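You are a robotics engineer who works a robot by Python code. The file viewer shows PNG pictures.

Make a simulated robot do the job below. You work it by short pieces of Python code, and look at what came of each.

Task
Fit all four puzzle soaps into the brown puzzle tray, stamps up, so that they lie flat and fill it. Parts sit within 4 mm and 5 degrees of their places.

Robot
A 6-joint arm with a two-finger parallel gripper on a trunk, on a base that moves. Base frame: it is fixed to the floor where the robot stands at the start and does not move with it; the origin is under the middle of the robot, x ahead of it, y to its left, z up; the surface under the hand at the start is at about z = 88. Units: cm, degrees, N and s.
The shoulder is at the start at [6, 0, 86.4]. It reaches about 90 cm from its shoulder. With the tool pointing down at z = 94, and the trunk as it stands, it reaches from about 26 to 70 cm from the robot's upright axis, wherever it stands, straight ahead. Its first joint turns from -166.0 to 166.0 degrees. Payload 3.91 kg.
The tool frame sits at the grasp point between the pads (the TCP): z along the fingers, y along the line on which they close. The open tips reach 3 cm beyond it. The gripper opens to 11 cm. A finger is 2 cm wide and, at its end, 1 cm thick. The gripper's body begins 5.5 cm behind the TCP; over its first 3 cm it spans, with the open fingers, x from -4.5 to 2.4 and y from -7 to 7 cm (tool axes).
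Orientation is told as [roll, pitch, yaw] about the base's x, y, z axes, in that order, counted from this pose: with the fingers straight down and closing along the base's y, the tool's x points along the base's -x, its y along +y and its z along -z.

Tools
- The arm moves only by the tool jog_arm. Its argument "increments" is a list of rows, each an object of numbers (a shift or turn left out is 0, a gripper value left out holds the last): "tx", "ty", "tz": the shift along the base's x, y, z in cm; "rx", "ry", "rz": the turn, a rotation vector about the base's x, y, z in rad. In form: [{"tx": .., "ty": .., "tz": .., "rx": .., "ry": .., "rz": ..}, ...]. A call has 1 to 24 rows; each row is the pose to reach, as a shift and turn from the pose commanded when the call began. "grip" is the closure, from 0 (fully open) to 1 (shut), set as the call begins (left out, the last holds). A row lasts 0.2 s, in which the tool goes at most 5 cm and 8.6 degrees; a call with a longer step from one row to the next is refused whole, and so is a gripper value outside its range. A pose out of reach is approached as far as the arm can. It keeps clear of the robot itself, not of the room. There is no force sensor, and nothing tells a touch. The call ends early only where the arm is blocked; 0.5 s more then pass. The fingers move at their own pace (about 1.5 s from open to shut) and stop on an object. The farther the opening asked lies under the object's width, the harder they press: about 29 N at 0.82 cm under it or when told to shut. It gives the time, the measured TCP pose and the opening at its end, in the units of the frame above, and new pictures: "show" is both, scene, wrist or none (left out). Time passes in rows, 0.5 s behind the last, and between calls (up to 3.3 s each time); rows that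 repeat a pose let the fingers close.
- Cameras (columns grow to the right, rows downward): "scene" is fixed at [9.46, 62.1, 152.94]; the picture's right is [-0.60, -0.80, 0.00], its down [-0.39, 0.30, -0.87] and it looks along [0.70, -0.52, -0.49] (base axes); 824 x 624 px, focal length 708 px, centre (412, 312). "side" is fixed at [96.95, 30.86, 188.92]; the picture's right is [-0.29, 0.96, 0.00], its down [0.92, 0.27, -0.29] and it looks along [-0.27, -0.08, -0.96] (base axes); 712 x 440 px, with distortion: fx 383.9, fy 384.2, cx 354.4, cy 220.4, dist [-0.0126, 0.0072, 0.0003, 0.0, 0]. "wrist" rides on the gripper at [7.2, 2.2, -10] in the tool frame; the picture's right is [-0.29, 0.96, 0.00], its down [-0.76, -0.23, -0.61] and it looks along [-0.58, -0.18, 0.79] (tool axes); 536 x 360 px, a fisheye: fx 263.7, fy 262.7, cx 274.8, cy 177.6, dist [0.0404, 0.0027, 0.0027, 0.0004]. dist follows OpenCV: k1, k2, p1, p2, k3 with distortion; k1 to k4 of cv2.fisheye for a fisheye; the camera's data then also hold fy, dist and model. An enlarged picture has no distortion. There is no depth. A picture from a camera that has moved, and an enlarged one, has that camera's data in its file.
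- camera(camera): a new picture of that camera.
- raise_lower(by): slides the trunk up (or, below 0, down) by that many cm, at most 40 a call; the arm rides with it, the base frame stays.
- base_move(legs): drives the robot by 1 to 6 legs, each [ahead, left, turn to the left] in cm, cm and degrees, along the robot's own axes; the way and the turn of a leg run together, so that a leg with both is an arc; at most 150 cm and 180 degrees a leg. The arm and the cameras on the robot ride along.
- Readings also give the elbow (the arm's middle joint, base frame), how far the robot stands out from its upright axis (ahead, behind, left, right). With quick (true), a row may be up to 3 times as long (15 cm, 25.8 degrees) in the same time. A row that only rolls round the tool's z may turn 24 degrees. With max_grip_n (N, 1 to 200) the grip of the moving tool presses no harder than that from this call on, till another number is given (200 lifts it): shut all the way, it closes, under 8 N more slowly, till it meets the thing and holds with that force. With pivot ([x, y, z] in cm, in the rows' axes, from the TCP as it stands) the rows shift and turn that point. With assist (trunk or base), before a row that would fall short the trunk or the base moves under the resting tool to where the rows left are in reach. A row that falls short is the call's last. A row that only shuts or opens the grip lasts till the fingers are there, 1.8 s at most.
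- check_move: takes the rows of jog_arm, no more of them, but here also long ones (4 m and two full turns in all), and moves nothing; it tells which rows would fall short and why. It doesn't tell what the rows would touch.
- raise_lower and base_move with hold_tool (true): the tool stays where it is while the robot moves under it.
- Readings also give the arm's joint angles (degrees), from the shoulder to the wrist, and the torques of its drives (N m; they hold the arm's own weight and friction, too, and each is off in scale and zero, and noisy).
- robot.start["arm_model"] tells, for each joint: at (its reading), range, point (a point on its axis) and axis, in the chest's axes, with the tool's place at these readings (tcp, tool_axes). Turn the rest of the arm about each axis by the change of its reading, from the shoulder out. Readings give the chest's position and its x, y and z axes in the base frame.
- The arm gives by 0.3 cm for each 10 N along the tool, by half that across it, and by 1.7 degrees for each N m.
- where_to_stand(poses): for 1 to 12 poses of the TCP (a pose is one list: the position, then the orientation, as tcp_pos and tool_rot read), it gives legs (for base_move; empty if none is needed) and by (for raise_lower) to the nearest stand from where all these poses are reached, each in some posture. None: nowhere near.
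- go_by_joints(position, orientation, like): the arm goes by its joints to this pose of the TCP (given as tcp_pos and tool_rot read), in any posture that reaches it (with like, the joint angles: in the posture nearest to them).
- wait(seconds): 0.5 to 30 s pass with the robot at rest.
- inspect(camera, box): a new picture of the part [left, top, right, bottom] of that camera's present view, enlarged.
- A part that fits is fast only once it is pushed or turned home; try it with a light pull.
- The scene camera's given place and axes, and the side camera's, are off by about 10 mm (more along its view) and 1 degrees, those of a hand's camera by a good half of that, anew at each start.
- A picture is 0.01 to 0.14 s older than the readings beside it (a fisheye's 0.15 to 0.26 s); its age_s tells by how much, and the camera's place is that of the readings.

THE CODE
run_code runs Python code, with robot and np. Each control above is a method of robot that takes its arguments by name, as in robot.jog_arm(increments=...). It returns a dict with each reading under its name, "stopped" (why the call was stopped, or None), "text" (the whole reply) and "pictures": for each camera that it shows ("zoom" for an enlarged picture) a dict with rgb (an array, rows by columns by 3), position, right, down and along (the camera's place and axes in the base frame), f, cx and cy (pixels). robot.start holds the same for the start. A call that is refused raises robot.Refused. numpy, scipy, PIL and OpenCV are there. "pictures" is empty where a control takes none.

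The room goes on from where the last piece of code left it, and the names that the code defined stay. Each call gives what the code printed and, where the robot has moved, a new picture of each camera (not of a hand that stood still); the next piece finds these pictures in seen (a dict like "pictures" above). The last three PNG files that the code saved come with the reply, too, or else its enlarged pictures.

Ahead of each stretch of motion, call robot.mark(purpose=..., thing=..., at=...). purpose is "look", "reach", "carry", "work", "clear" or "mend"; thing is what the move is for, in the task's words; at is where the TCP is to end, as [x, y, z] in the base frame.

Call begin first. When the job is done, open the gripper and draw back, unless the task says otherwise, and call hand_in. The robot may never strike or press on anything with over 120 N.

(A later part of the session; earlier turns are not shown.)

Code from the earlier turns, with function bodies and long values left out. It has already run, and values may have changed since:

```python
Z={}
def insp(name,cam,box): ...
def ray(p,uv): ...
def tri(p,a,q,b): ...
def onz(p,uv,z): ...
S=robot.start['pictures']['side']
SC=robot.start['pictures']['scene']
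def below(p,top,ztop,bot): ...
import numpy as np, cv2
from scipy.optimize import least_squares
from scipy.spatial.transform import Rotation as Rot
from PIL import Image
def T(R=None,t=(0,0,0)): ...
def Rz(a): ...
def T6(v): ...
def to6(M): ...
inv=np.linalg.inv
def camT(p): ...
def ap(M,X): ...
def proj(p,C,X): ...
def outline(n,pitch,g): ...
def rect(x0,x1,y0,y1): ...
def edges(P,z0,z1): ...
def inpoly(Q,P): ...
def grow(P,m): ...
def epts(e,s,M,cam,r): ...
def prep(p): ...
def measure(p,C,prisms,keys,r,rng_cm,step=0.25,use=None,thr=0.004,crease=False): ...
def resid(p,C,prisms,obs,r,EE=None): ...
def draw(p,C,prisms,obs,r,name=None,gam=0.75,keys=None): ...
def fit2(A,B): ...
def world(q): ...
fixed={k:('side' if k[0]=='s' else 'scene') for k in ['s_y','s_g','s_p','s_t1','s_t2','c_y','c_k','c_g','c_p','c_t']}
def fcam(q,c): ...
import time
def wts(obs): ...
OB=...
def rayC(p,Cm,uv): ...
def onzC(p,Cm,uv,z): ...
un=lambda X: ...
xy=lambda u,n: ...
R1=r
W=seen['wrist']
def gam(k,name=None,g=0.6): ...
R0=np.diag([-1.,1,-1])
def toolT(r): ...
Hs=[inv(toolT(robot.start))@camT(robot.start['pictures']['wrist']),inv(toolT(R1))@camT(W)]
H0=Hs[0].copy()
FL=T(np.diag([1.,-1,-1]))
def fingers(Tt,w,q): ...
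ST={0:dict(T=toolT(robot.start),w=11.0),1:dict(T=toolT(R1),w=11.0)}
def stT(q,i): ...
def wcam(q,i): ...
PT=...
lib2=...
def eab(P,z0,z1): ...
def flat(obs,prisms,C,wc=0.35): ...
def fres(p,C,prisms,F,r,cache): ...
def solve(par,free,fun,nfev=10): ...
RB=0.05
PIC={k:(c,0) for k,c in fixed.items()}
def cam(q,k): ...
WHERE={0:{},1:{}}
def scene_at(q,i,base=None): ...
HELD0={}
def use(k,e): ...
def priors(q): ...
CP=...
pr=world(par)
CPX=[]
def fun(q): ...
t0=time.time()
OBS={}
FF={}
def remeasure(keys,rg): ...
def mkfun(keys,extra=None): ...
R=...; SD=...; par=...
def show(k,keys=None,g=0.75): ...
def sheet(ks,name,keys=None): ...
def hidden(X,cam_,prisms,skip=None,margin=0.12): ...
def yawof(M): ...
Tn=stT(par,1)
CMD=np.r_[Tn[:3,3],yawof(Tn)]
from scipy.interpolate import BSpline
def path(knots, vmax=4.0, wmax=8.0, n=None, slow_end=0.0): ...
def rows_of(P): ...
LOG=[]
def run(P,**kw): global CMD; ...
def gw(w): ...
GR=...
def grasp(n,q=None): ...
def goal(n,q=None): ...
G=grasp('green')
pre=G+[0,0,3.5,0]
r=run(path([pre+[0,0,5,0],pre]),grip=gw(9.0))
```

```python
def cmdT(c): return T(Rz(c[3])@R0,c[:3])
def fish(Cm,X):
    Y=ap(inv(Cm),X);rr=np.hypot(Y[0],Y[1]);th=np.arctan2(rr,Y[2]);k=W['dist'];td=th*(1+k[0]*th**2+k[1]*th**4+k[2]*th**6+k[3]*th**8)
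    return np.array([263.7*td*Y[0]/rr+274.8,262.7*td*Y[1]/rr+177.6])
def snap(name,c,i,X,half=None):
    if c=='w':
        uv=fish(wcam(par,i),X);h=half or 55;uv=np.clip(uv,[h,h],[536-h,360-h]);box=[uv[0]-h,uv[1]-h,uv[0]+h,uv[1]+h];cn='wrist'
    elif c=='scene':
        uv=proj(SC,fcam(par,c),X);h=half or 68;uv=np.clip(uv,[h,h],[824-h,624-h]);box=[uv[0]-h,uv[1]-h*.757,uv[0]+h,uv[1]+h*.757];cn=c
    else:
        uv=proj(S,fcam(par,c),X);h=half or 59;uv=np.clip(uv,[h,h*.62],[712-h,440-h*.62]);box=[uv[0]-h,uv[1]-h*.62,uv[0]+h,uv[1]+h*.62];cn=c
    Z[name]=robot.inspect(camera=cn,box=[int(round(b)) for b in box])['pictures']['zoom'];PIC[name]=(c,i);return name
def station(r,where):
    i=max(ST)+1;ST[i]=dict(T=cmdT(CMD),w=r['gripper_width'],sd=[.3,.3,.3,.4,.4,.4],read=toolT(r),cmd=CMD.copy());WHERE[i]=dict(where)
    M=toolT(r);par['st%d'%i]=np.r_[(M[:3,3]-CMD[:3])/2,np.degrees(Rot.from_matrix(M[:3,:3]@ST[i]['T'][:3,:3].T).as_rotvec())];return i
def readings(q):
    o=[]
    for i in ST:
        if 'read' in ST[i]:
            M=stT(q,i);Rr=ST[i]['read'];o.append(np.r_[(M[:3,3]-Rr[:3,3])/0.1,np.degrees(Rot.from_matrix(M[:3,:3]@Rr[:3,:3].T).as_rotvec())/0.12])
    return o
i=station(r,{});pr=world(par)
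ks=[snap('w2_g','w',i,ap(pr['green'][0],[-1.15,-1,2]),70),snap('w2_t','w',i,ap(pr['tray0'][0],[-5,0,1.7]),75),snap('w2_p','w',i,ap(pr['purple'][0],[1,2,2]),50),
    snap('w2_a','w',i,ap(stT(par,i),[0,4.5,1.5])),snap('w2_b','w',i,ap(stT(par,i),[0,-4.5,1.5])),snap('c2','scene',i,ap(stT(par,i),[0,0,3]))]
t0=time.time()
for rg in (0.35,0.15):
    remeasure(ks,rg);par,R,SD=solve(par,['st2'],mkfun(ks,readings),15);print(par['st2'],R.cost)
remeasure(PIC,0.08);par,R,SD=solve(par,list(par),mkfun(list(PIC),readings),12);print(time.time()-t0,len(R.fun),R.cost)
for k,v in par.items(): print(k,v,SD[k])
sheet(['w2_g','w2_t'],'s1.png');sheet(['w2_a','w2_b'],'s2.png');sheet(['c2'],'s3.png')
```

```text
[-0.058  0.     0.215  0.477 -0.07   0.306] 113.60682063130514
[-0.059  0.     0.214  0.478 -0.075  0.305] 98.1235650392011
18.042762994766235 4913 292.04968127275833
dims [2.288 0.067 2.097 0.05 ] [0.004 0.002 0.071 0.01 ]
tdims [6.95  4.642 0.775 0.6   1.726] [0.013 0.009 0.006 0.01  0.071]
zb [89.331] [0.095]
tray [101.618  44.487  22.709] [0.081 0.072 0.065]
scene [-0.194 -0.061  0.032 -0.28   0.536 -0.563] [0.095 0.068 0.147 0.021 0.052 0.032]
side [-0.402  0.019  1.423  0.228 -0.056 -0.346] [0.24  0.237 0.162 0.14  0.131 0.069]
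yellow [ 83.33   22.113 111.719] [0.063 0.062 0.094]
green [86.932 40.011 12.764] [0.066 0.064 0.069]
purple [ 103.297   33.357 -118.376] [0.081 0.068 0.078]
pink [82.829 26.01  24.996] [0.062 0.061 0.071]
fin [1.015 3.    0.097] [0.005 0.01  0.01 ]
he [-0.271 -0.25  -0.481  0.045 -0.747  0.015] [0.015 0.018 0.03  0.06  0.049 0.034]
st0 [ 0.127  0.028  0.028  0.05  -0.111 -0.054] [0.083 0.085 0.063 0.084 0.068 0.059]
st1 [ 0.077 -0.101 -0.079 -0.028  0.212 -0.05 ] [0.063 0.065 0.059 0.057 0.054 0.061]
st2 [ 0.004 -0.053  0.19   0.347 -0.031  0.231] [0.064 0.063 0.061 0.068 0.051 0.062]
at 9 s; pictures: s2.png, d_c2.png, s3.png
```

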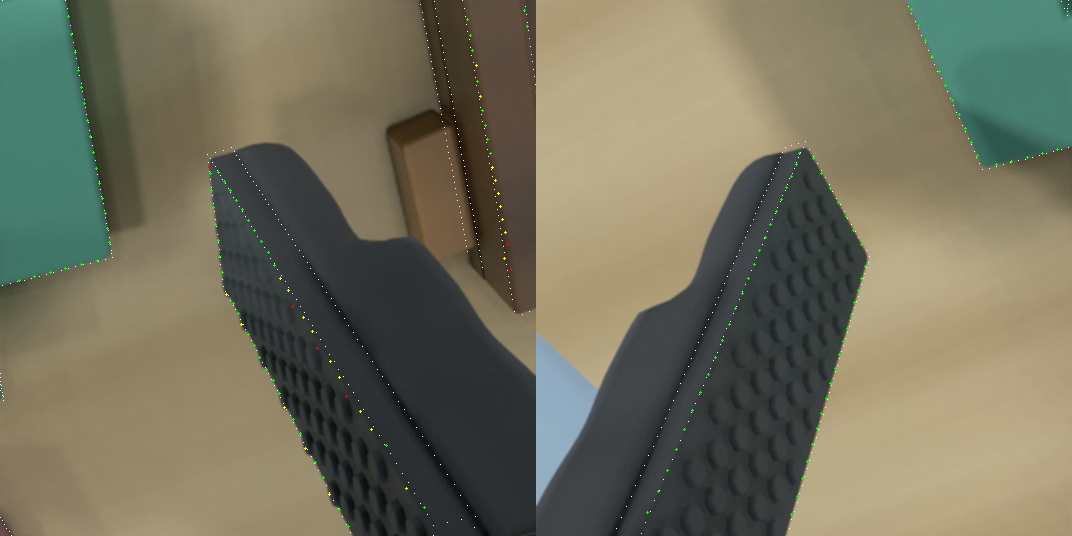

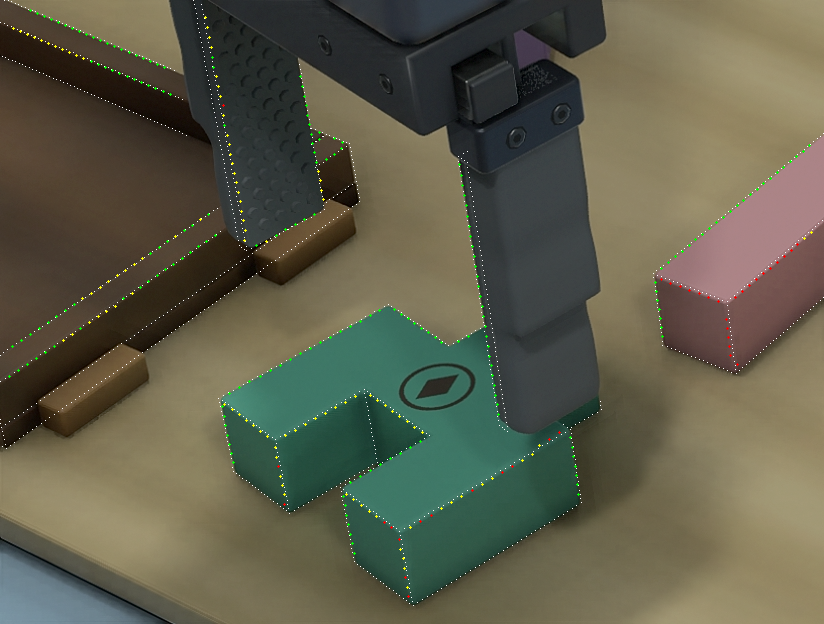

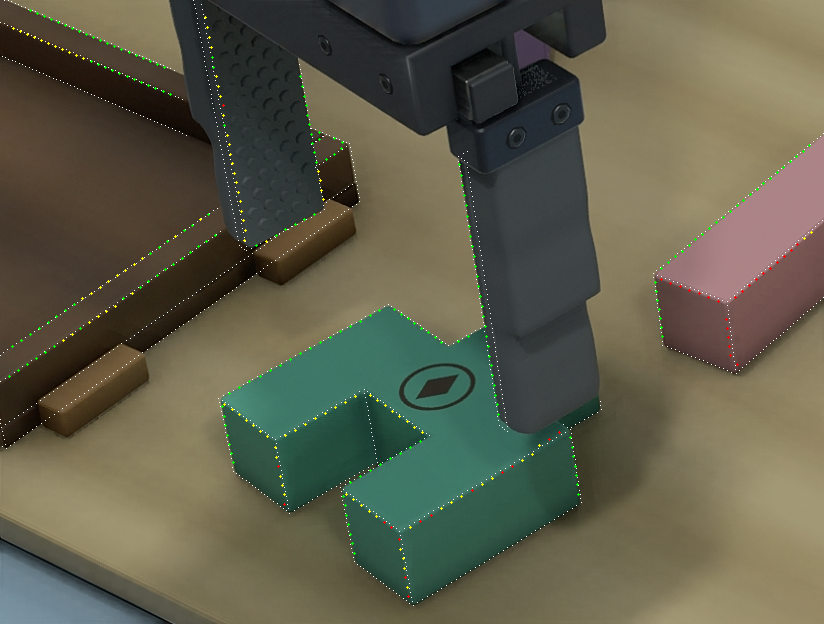

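```python
def off(i): return np.r_[par['st%d'%i][:3],par['st%d'%i][5]]
G=grasp('green')-off(2)
robot.mark(purpose='reach',thing='green puzzle soap',at=G[:3].tolist())
r=run(path([G],vmax=2.0))
r=run([CMD],grip=1.0,max_grip_n=20)
```

```text
cmd [ 85.972  39.078  92.937 -77.467] rows 4 stopped None
time_s: 10.6
tcp_pos: [86.02, 39.14, 93.14]
tool_rot: [-0.1, 0.2, -77.4]
gripper_width: 9.01
joint angles: [5.4, 14.6, 0.0, 85.4, 0.0, 80.1, 5.9]
joint torques: [0.07, -7.8, -0.07, -6.78, 0.03, 0.01, -0.02]
elbow: [75.37, 70.06, 122.48]
joints allow a turn about the tool's z of: [160.0, -170.0]
trunk travel left (down, up): [-30.4, 28.6]
robot x, y, heading: [71.15, 81.33, -66.3]
stands out: [49.4, 29.6, 29.6, 29.6]
chest position: [71.31, 81.4, 86.5]
chest axes: [[0.4016, -0.9158, -0.0004], [0.9158, 0.4016, -0.0004], [0.0005, -0.0002, 1.0]]
cmd [ 85.972  39.078  92.937 -77.467] rows 1 stopped None
time_s: 12.2
tcp_pos: [86.06, 39.17, 93.16]
tool_rot: [-0.1, 0.2, -77.4]
gripper_width: 6.75
joint angles: [5.3, 14.6, 0.0, 85.4, -0.1, 80.2, 6.0]
joint torques: [0.42, -7.31, -0.07, -6.02, 0.04, 0.03, -0.05]
elbow: [75.37, 70.06, 122.48]
joints allow a turn about the tool's z of: [160.0, -170.0]
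trunk travel left (down, up): [-30.4, 28.6]
robot x, y, heading: [71.15, 81.33, -66.3]
stands out: [49.4, 29.6, 29.6, 29.6]
chest position: [71.31, 81.4, 86.5]
chest axes: [[0.4017, -0.9158, -0.0004], [0.9158, 0.4017, -0.0004], [0.0005, -0.0002, 1.0]]
at 12 s; pictures: scene, wrist, side
```

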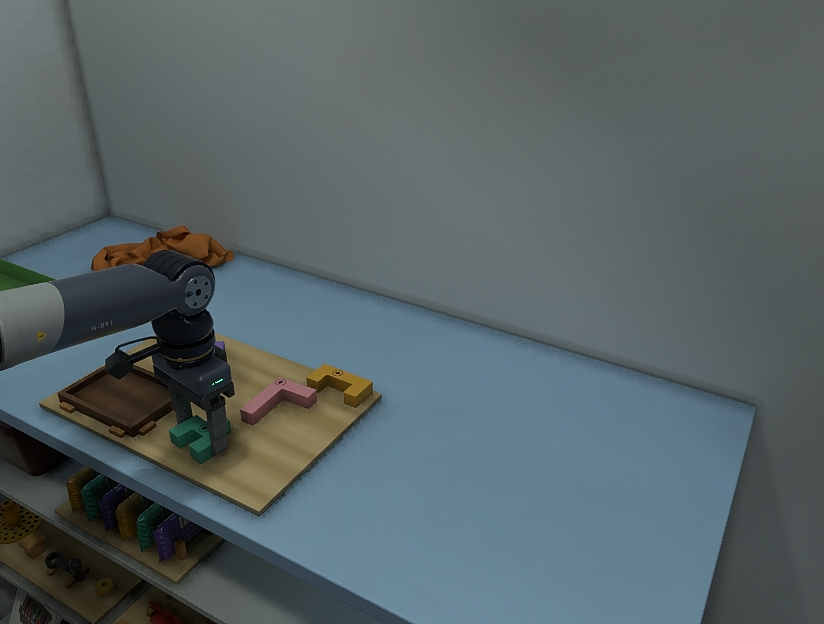

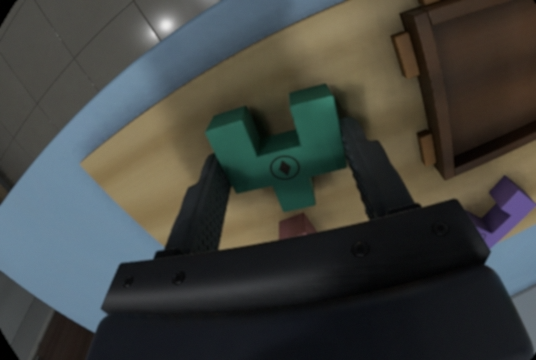

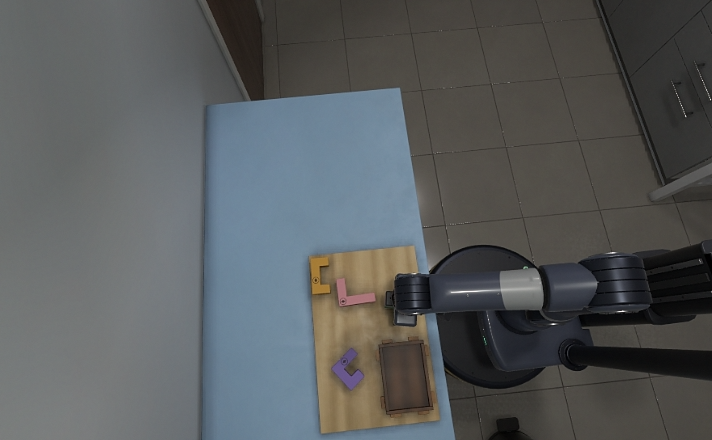

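```python
def held0(n):
    g=GR[n];Tl=T(Rz(g['yaw'])@R0,[*g['p'],par['dims'][2]-g['d']+3]);return inv(Tl)
def newheld(n,key,init=None):
    HELD0[key]=held0(n);par[key]=np.zeros(6) if init is None else init.copy()
def heldprior(q): return [q[k]/[.5,.5,.3,1.5,1.5,2] for k in HELD0]
def extra(q): return readings(q)+heldprior(q)
def fitst(ks,free,rgs=(0.3,0.14,0.08)):
    global par
    for rg in rgs:
        remeasure(ks,rg);par,R,SD=solve(par,free,mkfun(ks,extra),15)
    for k in free: print(k,par[k],SD[k])
    print('n',len(R.fun),'cost',R.cost)
def rel(i,n,ref='tray0'):
    pr=scene_at(par,i);M=inv(pr[ref][0])@pr[n][0];c=np.r_[GR[n]['p'],0]
    return np.r_[ap(M,c)-c,to6(M)[3:]]
newheld('green','hg3');i=station(r,{'green':('held','hg3')});pr=scene_at(par,i)
ks=[snap('w3_g','w',i,ap(pr['green'][0],[-1.15,-1,2]),85),snap('w3_t','w',i,ap(pr['tray0'][0],[-5,0,1.7]),75),snap('w3_p','w',i,ap(pr['purple'][0],[1,2,2]),50),
    snap('w3_k','w',i,ap(pr['pink'][0],[5.7,4,2]),45),snap('c3','scene',i,ap(stT(par,i),[0,0,3]))]
fitst(ks,['st3','hg3'])
print('green now',to6(scene_at(par,i)['green'][0]),'was',par['green'],par['zb'])
sheet(['w3_g','c3'],'s1.png')
def cmd_for(n,i,key,dz=0,shift=(0,0,0),o=None):
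    # commanded pose that puts the held soap at its place (+dz), level errors left as they are
    pr=scene_at(par,i);Mt=pr['tray0'][0];c=np.r_[GR[n]['p'],0];Tt=stT(par,i);Mp=pr[n][0]
    dyaw=par['tray'][2]+shift[2]-np.degrees(np.arctan2(Mp[1,0]-Mp[0,1],Mp[0,0]+Mp[1,1]));dyaw=(dyaw+180)%360-180
    want=ap(Mt,c+[shift[0],shift[1],par['tdims'][3]+dz]);v=ap(Mp,c)-Tt[:3,3]
    return np.r_[want-Rz(dyaw)@v-par['st%d'%i][:3],ST[i]['cmd'][3]+dyaw]
Hv=cmd_for('green',i,'hg3',dz=1.6);print(Hv)
P=path([CMD+[0,0,4.5,0],np.r_[Hv[:2],CMD[2]+4.8,Hv[3]],Hv],vmax=3.0,slow_end=0.6);print(P)
```

```text
st3 [-0.092 -0.047  0.161  0.132  0.242 -0.138] [0.009 0.006 0.014 0.063 0.043 0.021]
hg3 [ 0.014 -0.03   0.024 -0.411 -0.296  0.148] [0.004 0.007 0.01  0.184 0.136 0.069]
n 905 cost 95.95030786433887
green now [86.846 39.993 89.324 -0.219 -0.113 12.543] was [86.932 40.011 12.764] [89.331]
[100.929  43.416  95.143 -67.301]
[[ 86.058  39.103  93.854 -77.408]
 [ 87.098  39.404  95.775 -76.702]
 [ 89.555  40.117  97.083 -75.032]
 [ 92.302  40.914  97.535 -73.165]
 [ 95.087  41.721  97.585 -71.272]
 [ 97.86   42.526  97.34  -69.387]
 [ 99.968  43.137  96.65  -67.954]
 [100.854  43.394  95.633 -67.352]
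 [100.929  43.416  95.143 -67.301]]
at 12 s; pictures: d_w3_g.png, d_c3.png, s1.png
```

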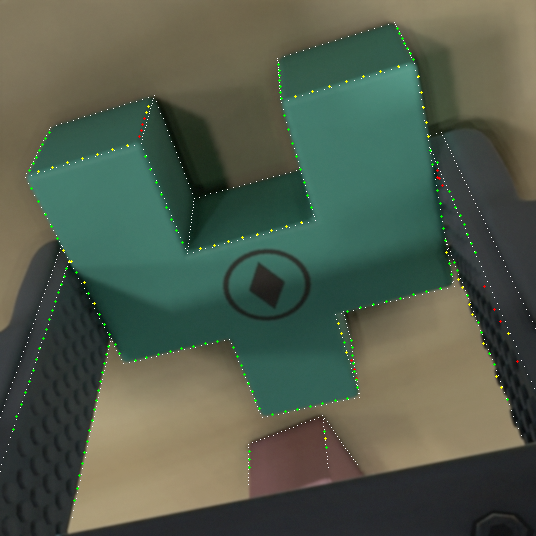

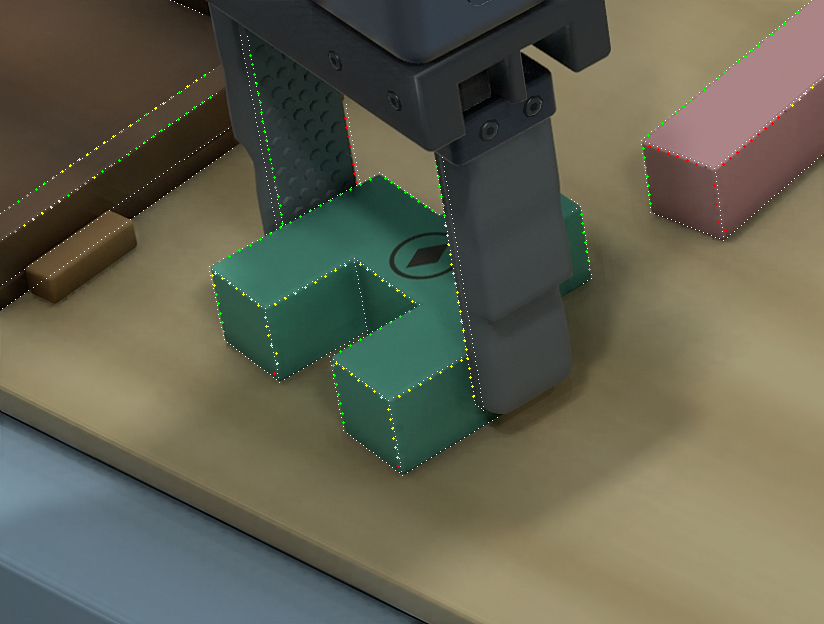

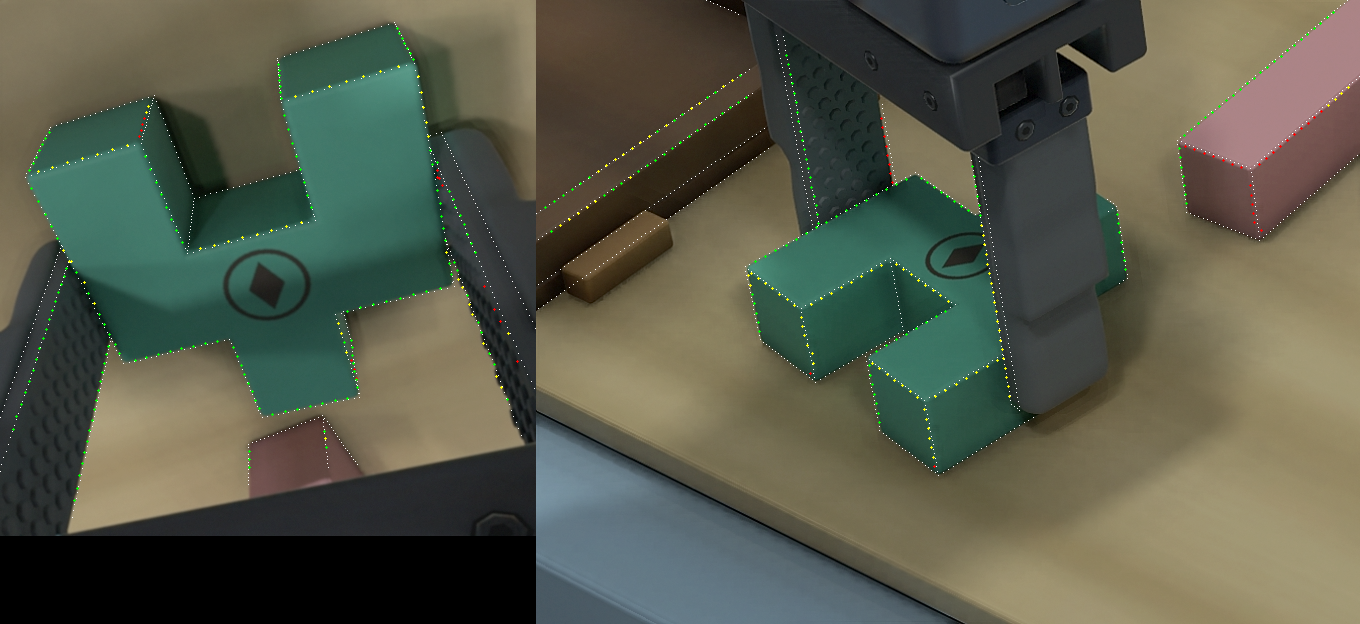

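```python
robot.mark(purpose='carry',thing='green puzzle soap',at=goal('green')[:3].tolist())
r=run(P)
newheld('green','hg4',par['hg3']);i=station(r,{'green':('held','hg4')});pr=scene_at(par,i);Mt=pr['tray0'][0]
ks=[snap('w4_g','w',i,ap(pr['green'][0],[-1.15,-1,2]),85),snap('w4_t1','w',i,ap(Mt,[-5,3,1.7]),70),snap('w4_t2','w',i,ap(Mt,[5,3,1.7]),70),snap('w4_p','w',i,ap(Mt,[0,-5,1.7]),60),
    snap('c4','scene',i,ap(Mt,[0,0,2.5]),72)]
fitst(ks,['st4','hg4'])
print('rel',rel(i,'green'))
def sheet(ks,name,keys=None):
    ims=[]
    for k in ks:
        pr=scene_at(par,PIC[k][1]);ims.append(draw(Z[k],cam(par,k),pr,OBS.get(k,[]),RB,None,keys=[x for x in pr if not x.startswith('occ')] if keys is None else keys))
    h=max(i.shape[0] for i in ims);Image.fromarray(np.hstack([np.pad(i,((0,h-i.shape[0]),(0,0),(0,0))) for i in ims])).save(name)
sheet(['w4_g','c4'],'s1.png');sheet(['w4_t1','w4_t2','w4_p'],'s2.png')
```

```text
cmd [100.929  43.416  95.143 -67.301] rows 9 stopped None
time_s: 14.7
tcp_pos: [100.91, 43.45, 95.33]
tool_rot: [0.2, 0.1, -67.5]
gripper_width: 1.24
joint angles: [-16.2, 19.2, 0.0, 75.9, 0.2, 84.8, 17.3]
joint torques: [0.12, -8.45, 0.04, -7.18, 0.13, 0.07, -0.06]
elbow: [79.35, 68.75, 121.97]
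joints allow a turn about the tool's z of: [150.0, -190.0]
trunk travel left (down, up): [-30.4, 28.6]
robot x, y, heading: [71.15, 81.33, -66.3]
stands out: [51.5, 29.6, 29.6, 29.6]
chest position: [71.34, 81.4, 86.5]
chest axes: [[0.4017, -0.9158, -0.0006], [0.9158, 0.4017, -0.0007], [0.0008, -0.0002, 1.0]]
st4 [-0.104 -0.077  0.149  0.083 -0.119 -0.327] [0.013 0.008 0.008 0.076 0.086 0.058]
hg4 [-0.225  0.11   0.069 -0.409  2.868  0.731] [0.007 0.018 0.011 0.434 0.299 0.257]
n 1005 cost 118.32010165938554
rel [-0.229  0.097  2.297 -0.371  2.727  0.393]
at 15 s; pictures: scene, wrist, side, s1.png, s2.png
```

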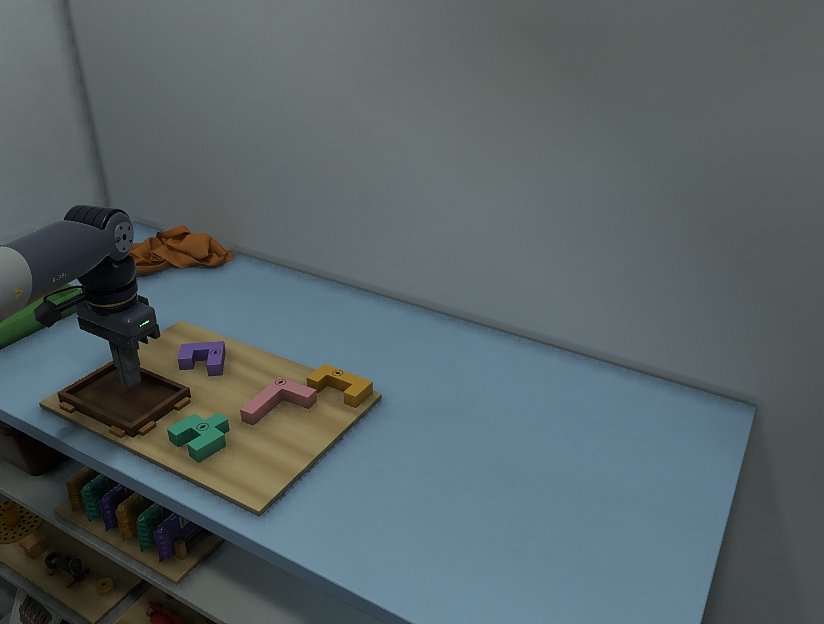

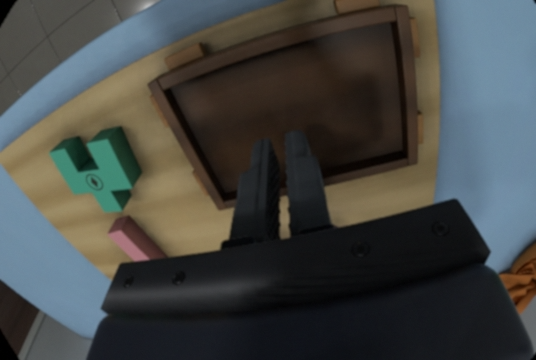

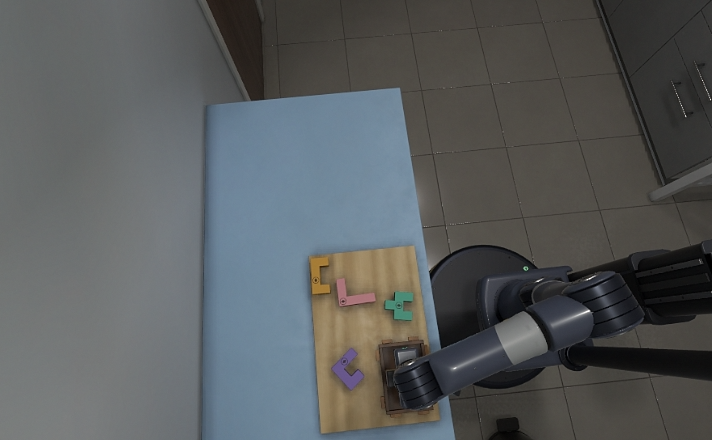

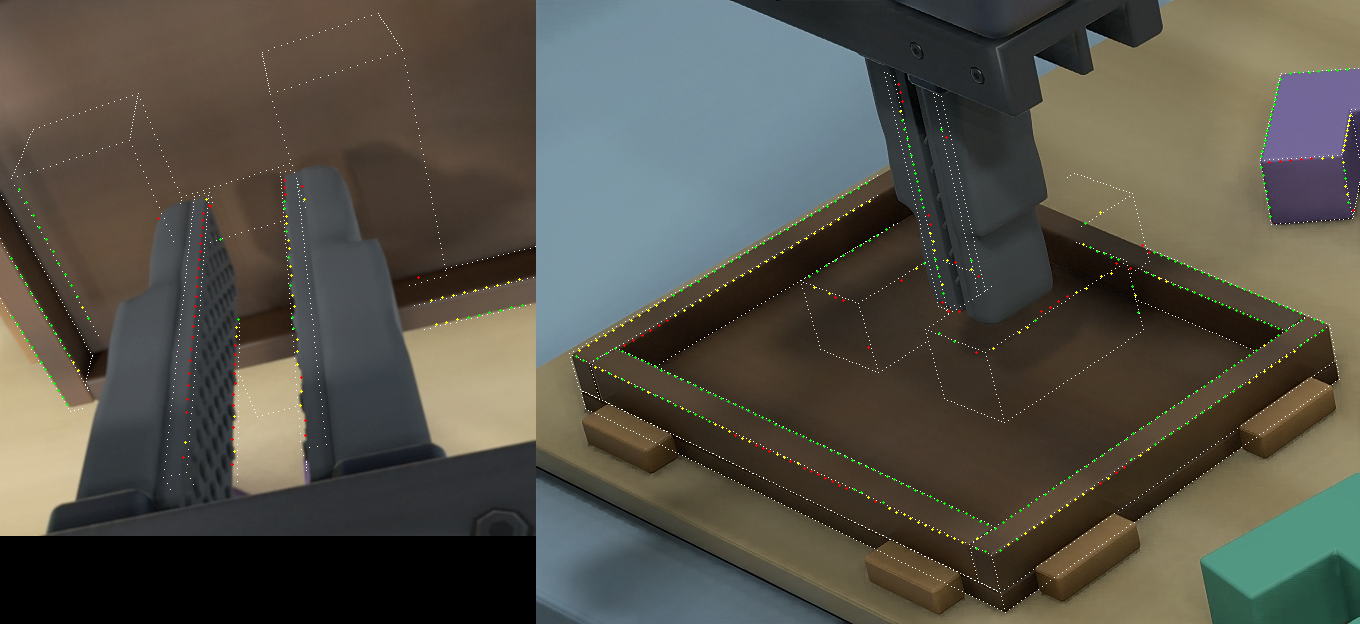

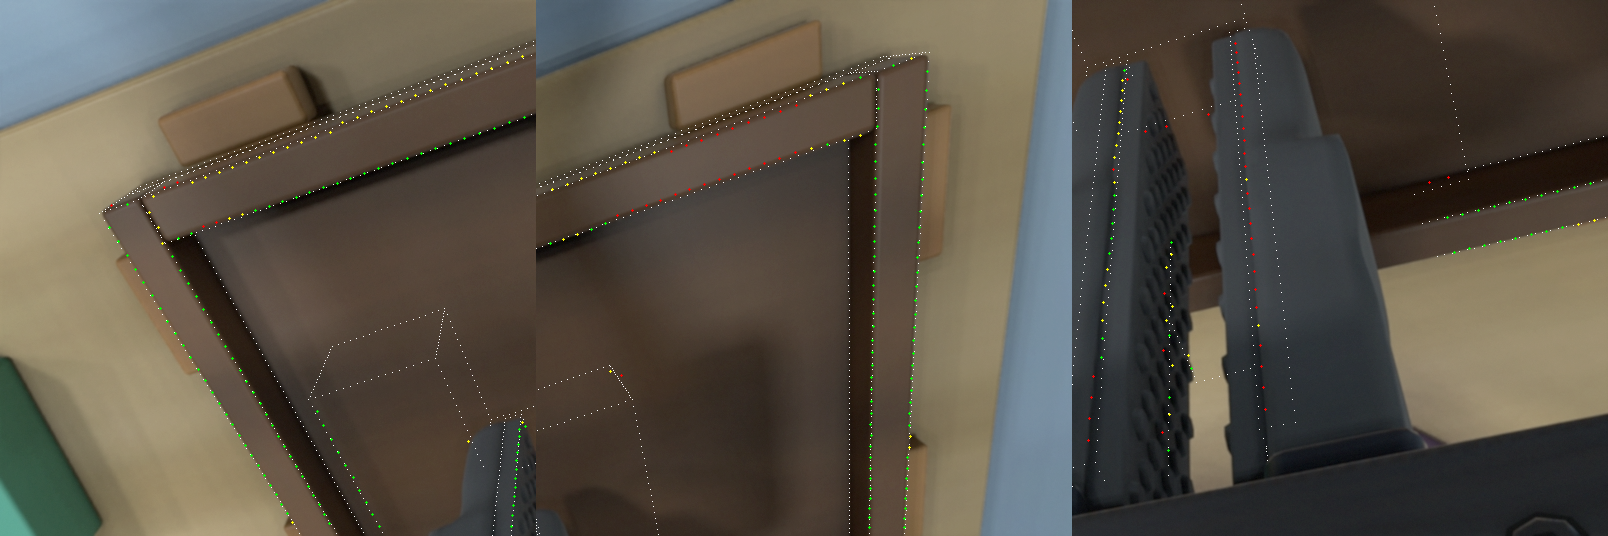

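```python
c=robot.camera(camera='wrist');print(c['text'],[k for k in c])
for k in ks: del PIC[k]
del HELD0['hg4'],par['hg4']
par['green0']=par['green'].copy()
_scene_at=scene_at
def scene_at(q,i,base=None):
    pr=dict(base or world(q));Tt=stT(q,i)
    for n,(how,key) in WHERE.get(i,{}).items():
        _,P,z0,z1=pr[n];v=q[key]
        if how=='held': M=Tt@HELD0[key]@T6(v)
        elif how=='board': M=T(Rz(v[2]),[v[0],v[1],q['zb'][0]])
        else: M=pr['tray0'][0]@T(Rz(v[2]),[v[0],v[1],q['tdims'][3]])
        pr[n]=(M,P,z0,z1)
    pr.update(fingers(Tt,ST[i]['w'],q));return pr
del par['green0'];par['gb']=par['green']+[0.4,0.3,0];WHERE[4]={'green':('board','gb')};i=4
pr=scene_at(par,4)
kg=[snap('s4_g','side',4,ap(pr['green'][0],[-1,-1,2])),snap('c4_g','scene',4,ap(pr['green'][0],[-1,-1,2])),snap('w4_gg','w',4,ap(pr['green'][0],[-1,-1,2]),60)]
snap('w4_f','w',4,ap(stT(par,4),[0,0,2]),45);del PIC['w4_f']
fitst(kg,['gb'],(0.7,0.4,0.15,0.08));print(par['green'])
sheet(['s4_g','c4_g'],'s1.png');gam('w4_f')
for cm,rr in LOG: print(rr['time_s'],rr['gripper_width'],rr['joint torques'])
```

```text
taken ['stopped', 'text', 'taken', 'pictures']
gb [87.236 40.091 12.555] [0.004 0.003 0.074]
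n 668 cost 115.83240200541272
[86.932 40.011 12.764]
9.3 9.01 [0.15, -7.73, -0.07, -6.51, 0.06, -0.06, -0.05]
10.6 9.01 [0.07, -7.8, -0.07, -6.78, 0.03, 0.01, -0.02]
12.2 6.75 [0.42, -7.31, -0.07, -6.02, 0.04, 0.03, -0.05]
14.7 1.24 [0.12, -8.45, 0.04, -7.18, 0.13, 0.07, -0.06]
at 15 s; pictures: s1.png, w4_f.png
```

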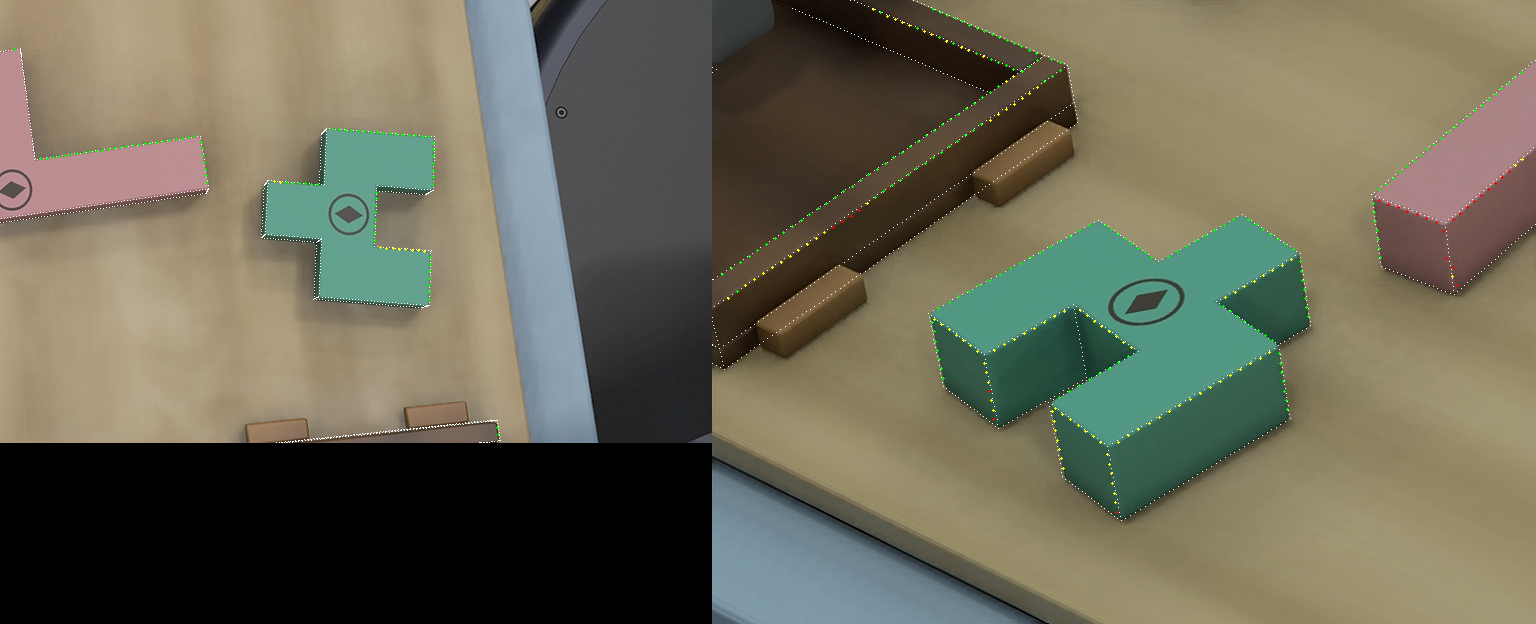

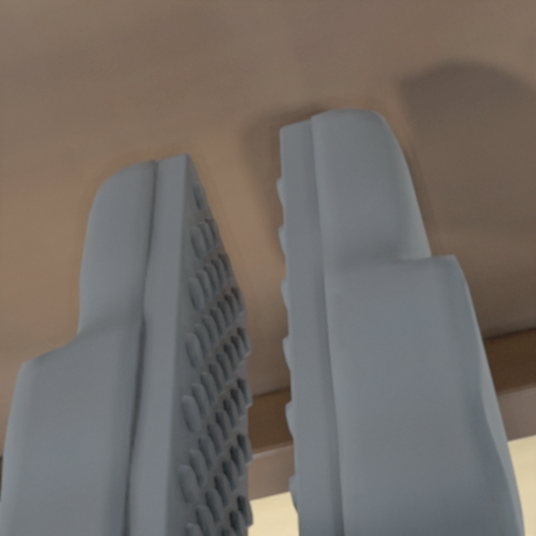

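```python
GR['green']['d']=1.65
q=dict(par);q['green']=par['gb'];G=grasp('green',q)-np.array([-0.03,-0.05,0.18,0.1])
robot.mark(purpose='mend',thing='green puzzle soap',at=G[:3].tolist())
P=path([CMD+[-2,-0.6,2.2,0],G+[0,0,5,0],G+[0,0,3,0],G],vmax=3.0,slow_end=0.8);print(P)
r=run(P,grip=gw(9.0),max_grip_n=200)
r=run([CMD],grip=1.0)
```

```text
[[100.31   43.231  95.699 -67.394]
 [ 98.533  42.708  96.61  -68.18 ]
 [ 96.027  41.977  97.206 -69.803]
 [ 93.463  41.232  97.443 -71.745]
 [ 90.888  40.486  97.483 -73.827]
 [ 88.315  39.741  97.367 -75.915]
 [ 86.307  39.159  96.265 -77.545]
 [ 86.307  39.159  94.254 -77.545]
 [ 86.307  39.159  93.031 -77.545]
 [ 86.307  39.159  92.597 -77.545]]
cmd [ 86.307  39.159  92.597 -77.545] rows 10 stopped None
time_s: 17.7
tcp_pos: [86.27, 39.29, 92.63]
tool_rot: [-0.2, 0.1, -77.6]
gripper_width: 8.96
joint angles: [4.5, 14.6, 0.0, 86.1, -0.2, 79.3, 6.8]
joint torques: [0.03, -7.66, 0.05, -6.68, 0.02, 0.0, -0.03]
elbow: [75.77, 69.86, 122.25]
joints allow a turn about the tool's z of: [160.0, -170.0]
trunk travel left (down, up): [-30.4, 28.6]
robot x, y, heading: [71.14, 81.33, -66.3]
stands out: [49.4, 29.6, 29.6, 29.6]
chest position: [71.31, 81.4, 86.5]
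chest axes: [[0.4016, -0.9158, -0.0004], [0.9158, 0.4016, -0.0004], [0.0005, -0.0003, 1.0]]
cmd [ 86.307  39.159  92.597 -77.545] rows 1 stopped None
time_s: 18.8
tcp_pos: [86.4, 39.26, 92.63]
tool_rot: [-0.3, 0.1, -77.6]
gripper_width: 6.73
joint angles: [4.6, 14.7, 0.0, 86.1, -0.3, 79.3, 6.7]
joint torques: [-0.15, -7.23, 0.02, -6.69, 0.01, -0.02, -0.02]
elbow: [75.77, 69.86, 122.25]
joints allow a turn about the tool's z of: [160.0, -170.0]
trunk travel left (down, up): [-30.4, 28.6]
robot x, y, heading: [71.15, 81.33, -66.3]
stands out: [49.4, 29.6, 29.6, 29.6]
chest position: [71.31, 81.4, 86.5]
chest axes: [[0.4016, -0.9158, -0.0005], [0.9158, 0.4016, -0.0004], [0.0005, -0.0003, 1.0]]
at 19 s; pictures: scene, wrist, side
```

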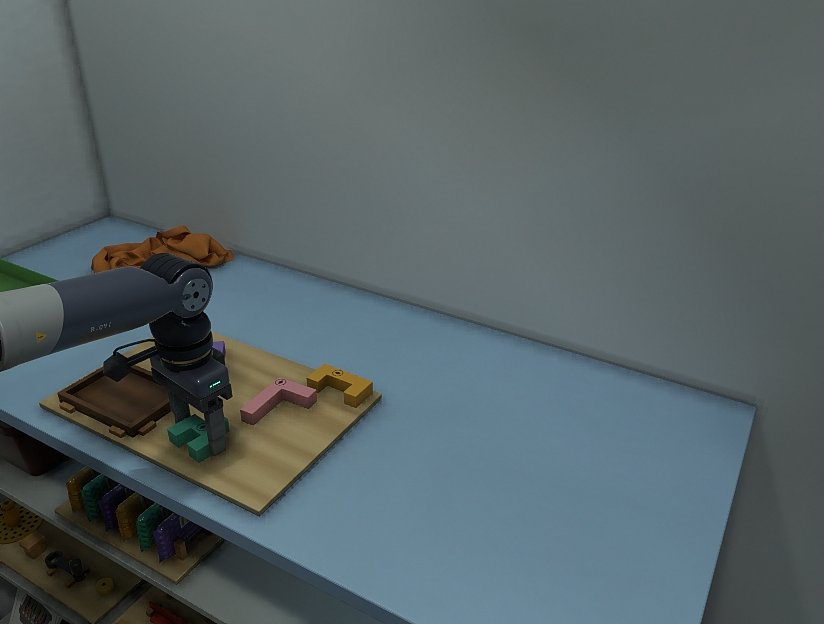

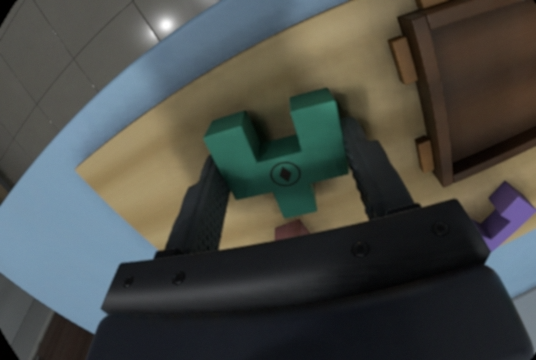

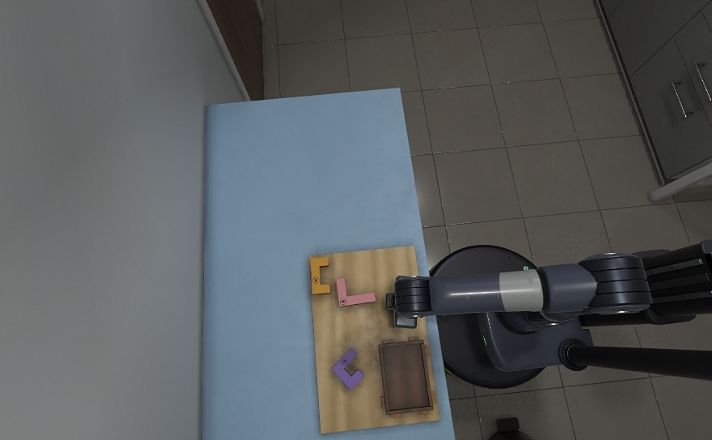

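```python
newheld('green','hg5');i=station(r,{'green':('held','hg5')});pr=scene_at(par,i)
ks=[snap('w5_g','w',i,ap(pr['green'][0],[-1.15,-1,2]),85),snap('w5_t','w',i,ap(pr['tray0'][0],[-5,0,1.7]),75),snap('w5_p','w',i,ap(pr['purple'][0],[1,2,2]),50),snap('c5','scene',i,ap(stT(par,i),[0,0,3]))]
fitst(ks,['st5','hg5']);print('green now',to6(scene_at(par,i)['green'][0]))
robot.mark(purpose='carry',thing='green puzzle soap',at=goal('green')[:3].tolist())
r=run(path([CMD+[0,0,0.9,0]],vmax=0.4))
newheld('green','hg6',par['hg5']);i=station(r,{'green':('held','hg6')});pr=scene_at(par,i)
ks=[snap('w6_g','w',i,ap(pr['green'][0],[-1.15,-1,2]),85),snap('w6_t','w',i,ap(pr['tray0'][0],[-5,0,1.7]),75),snap('w6_p','w',i,ap(pr['purple'][0],[1,2,2]),50),snap('c6','scene',i,ap(stT(par,i),[0,0,3]))]
fitst(ks,['st6','hg6']);print('green now',to6(scene_at(par,i)['green'][0]))
sheet(['w5_g','c5'],'s1.png');sheet(['w6_g','c6'],'s2.png')
```

```text
st5 [-0.097  0.056  0.023  0.055  0.359 -0.102] [0.012 0.007 0.016 0.069 0.043 0.023]
hg5 [ 0.016 -0.103  0.175 -0.186 -0.387  0.284] [0.005 0.008 0.01  0.194 0.134 0.073]
n 882 cost 95.22797242444592
green now [87.19  40.1   89.343 -0.048 -0.054 12.637]
cmd [ 86.307  39.159  93.497 -77.545] rows 5 stopped None
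time_s: 20.1
tcp_pos: [86.26, 39.24, 93.67]
tool_rot: [-0.3, 0.1, -77.6]
gripper_width: 6.73
joint angles: [4.6, 14.3, 0.0, 84.8, -0.3, 81.1, 6.7]
joint torques: [0.22, -7.72, -0.11, -6.89, 0.01, 0.04, -0.04]
elbow: [75.5, 70.0, 122.33]
joints allow a turn about the tool's z of: [160.0, -170.0]
trunk travel left (down, up): [-30.4, 28.6]
robot x, y, heading: [71.15, 81.33, -66.3]
stands out: [49.4, 29.6, 29.6, 29.6]
chest position: [71.31, 81.4, 86.5]
chest axes: [[0.4016, -0.9158, -0.0004], [0.9158, 0.4016, -0.0004], [0.0005, -0.0003, 1.0]]
st6 [-0.075  0.003  0.11  -0.007  0.593 -0.134] [0.01  0.007 0.015 0.066 0.044 0.022]
hg6 [ 0.026 -0.089  0.204  0.006 -0.646  0.266] [0.005 0.008 0.011 0.202 0.141 0.074]
n 910 cost 108.97437624817464
green now [87.207 40.059 90.354  0.135 -0.052 12.586]
at 20 s; pictures: scene, wrist, side, s1.png, s2.png
```

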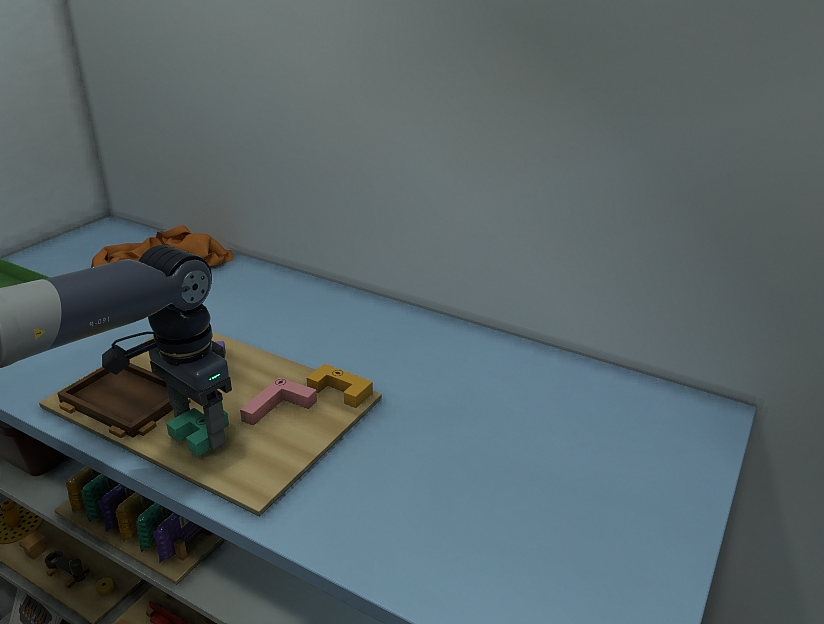

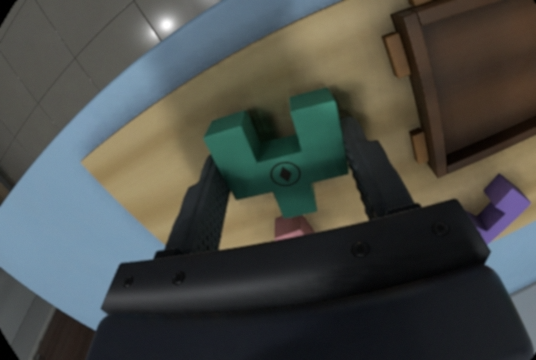

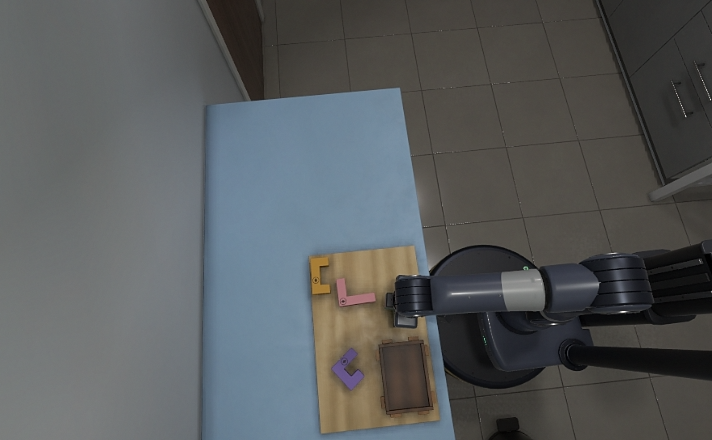

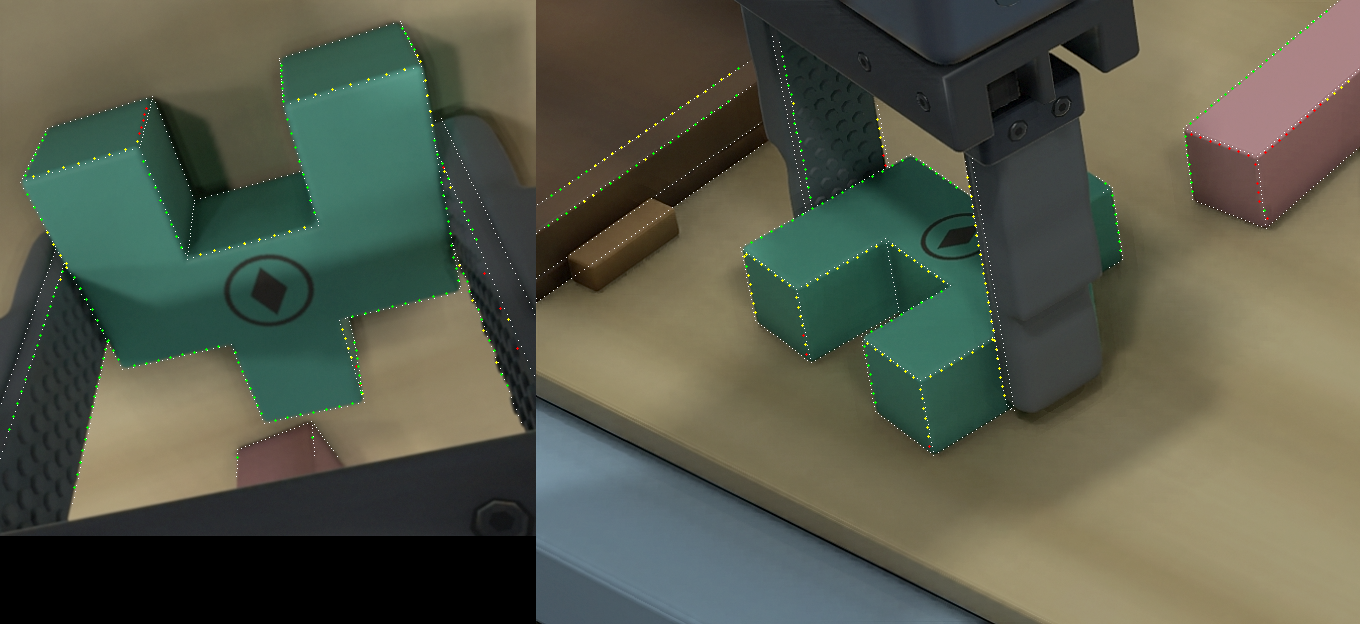

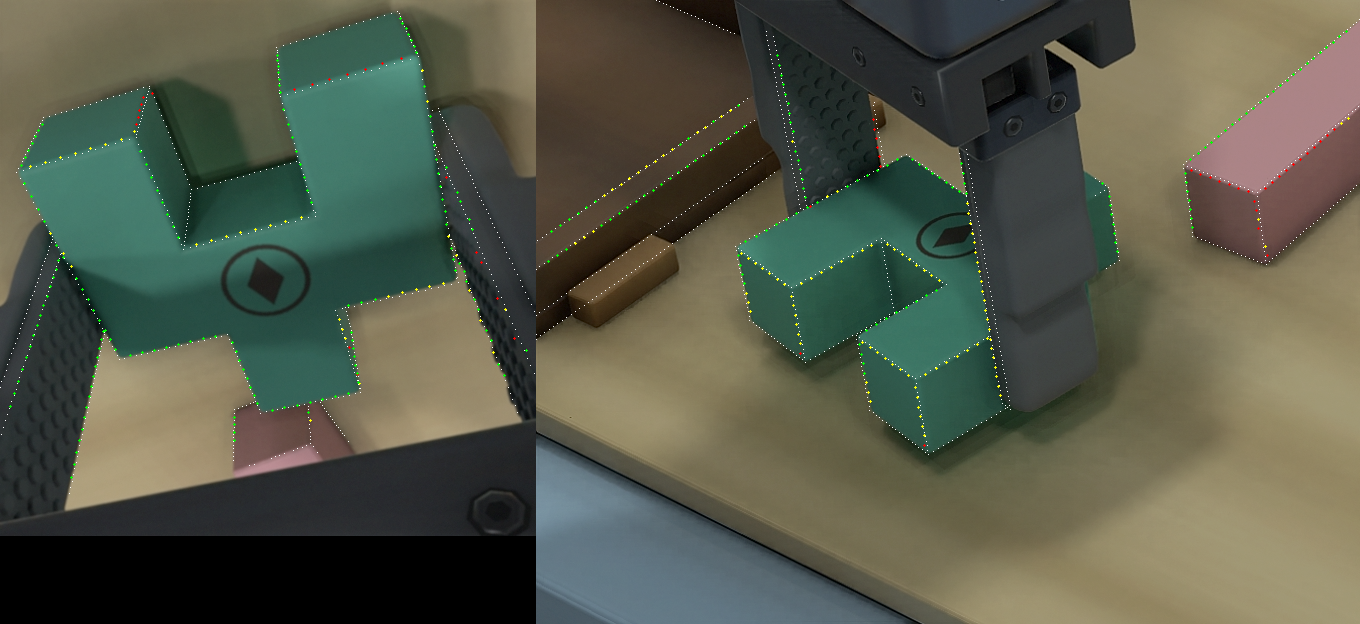

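```python
Hv=cmd_for('green',6,'hg6',dz=1.55);print(Hv)
P=path([CMD+[0,0,3.3,0],np.r_[Hv[:2],CMD[2]+3.6,Hv[3]],Hv],vmax=2.4,slow_end=0.8)
r=run(P)
if r['gripper_width']>6.5:
    newheld('green','hg7',par['hg6']);i=station(r,{'green':('held','hg7')});pr=scene_at(par,i);Mt=pr['tray0'][0]
    ks=[snap('w7_g','w',i,ap(pr['green'][0],[-1.15,-1,2]),85),snap('w7_t1','w',i,ap(Mt,[-5,3,1.7]),70),snap('w7_t2','w',i,ap(Mt,[5,3,1.7]),70),snap('w7_t3','w',i,ap(Mt,[5,-3,1.7]),55),
        snap('c7','scene',i,ap(Mt,[0,0,2.5]),72)]
    WHERE[7]={'green':('held','hg7')}
    fitst(ks,['st7','hg7']);print('rel',rel(i,'green'))
    sheet(['w7_g','c7'],'s1.png');sheet(['w7_t1','w7_t2','w7_t3'],'s2.png')
```

```text
[100.891  43.429  94.627 -67.422]
cmd [100.891  43.429  94.627 -67.422] rows 10 stopped None
time_s: 22.4
tcp_pos: [100.87, 43.41, 94.81]
tool_rot: [-0.1, 0.0, -67.6]
gripper_width: 6.73
joint angles: [-16.4, 19.3, 0.0, 76.7, 0.0, 84.0, 17.8]
joint torques: [0.71, -8.83, 0.04, -6.96, 0.13, -0.03, -0.06]
elbow: [79.6, 69.14, 122.03]
joints allow a turn about the tool's z of: [150.0, -190.0]
trunk travel left (down, up): [-30.4, 28.6]
robot x, y, heading: [71.14, 81.33, -66.3]
stands out: [51.5, 29.6, 29.6, 29.6]
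chest position: [71.34, 81.4, 86.5]
chest axes: [[0.4017, -0.9158, -0.0006], [0.9158, 0.4017, -0.0007], [0.0009, -0.0003, 1.0]]
st7 [-0.074  0.037  0.258 -0.102  0.152 -0.348] [0.01  0.004 0.008 0.055 0.071 0.044]
hg7 [-0.042 -0.108  0.085 -0.37   2.279 -0.048] [0.005 0.007 0.009 0.209 0.18  0.09 ]
n 1226 cost 131.6644897902331
rel [-0.036  0.01   2.244 -0.396  2.46  -0.528]
at 22 s; pictures: scene, wrist, side, s1.png, s2.png
```

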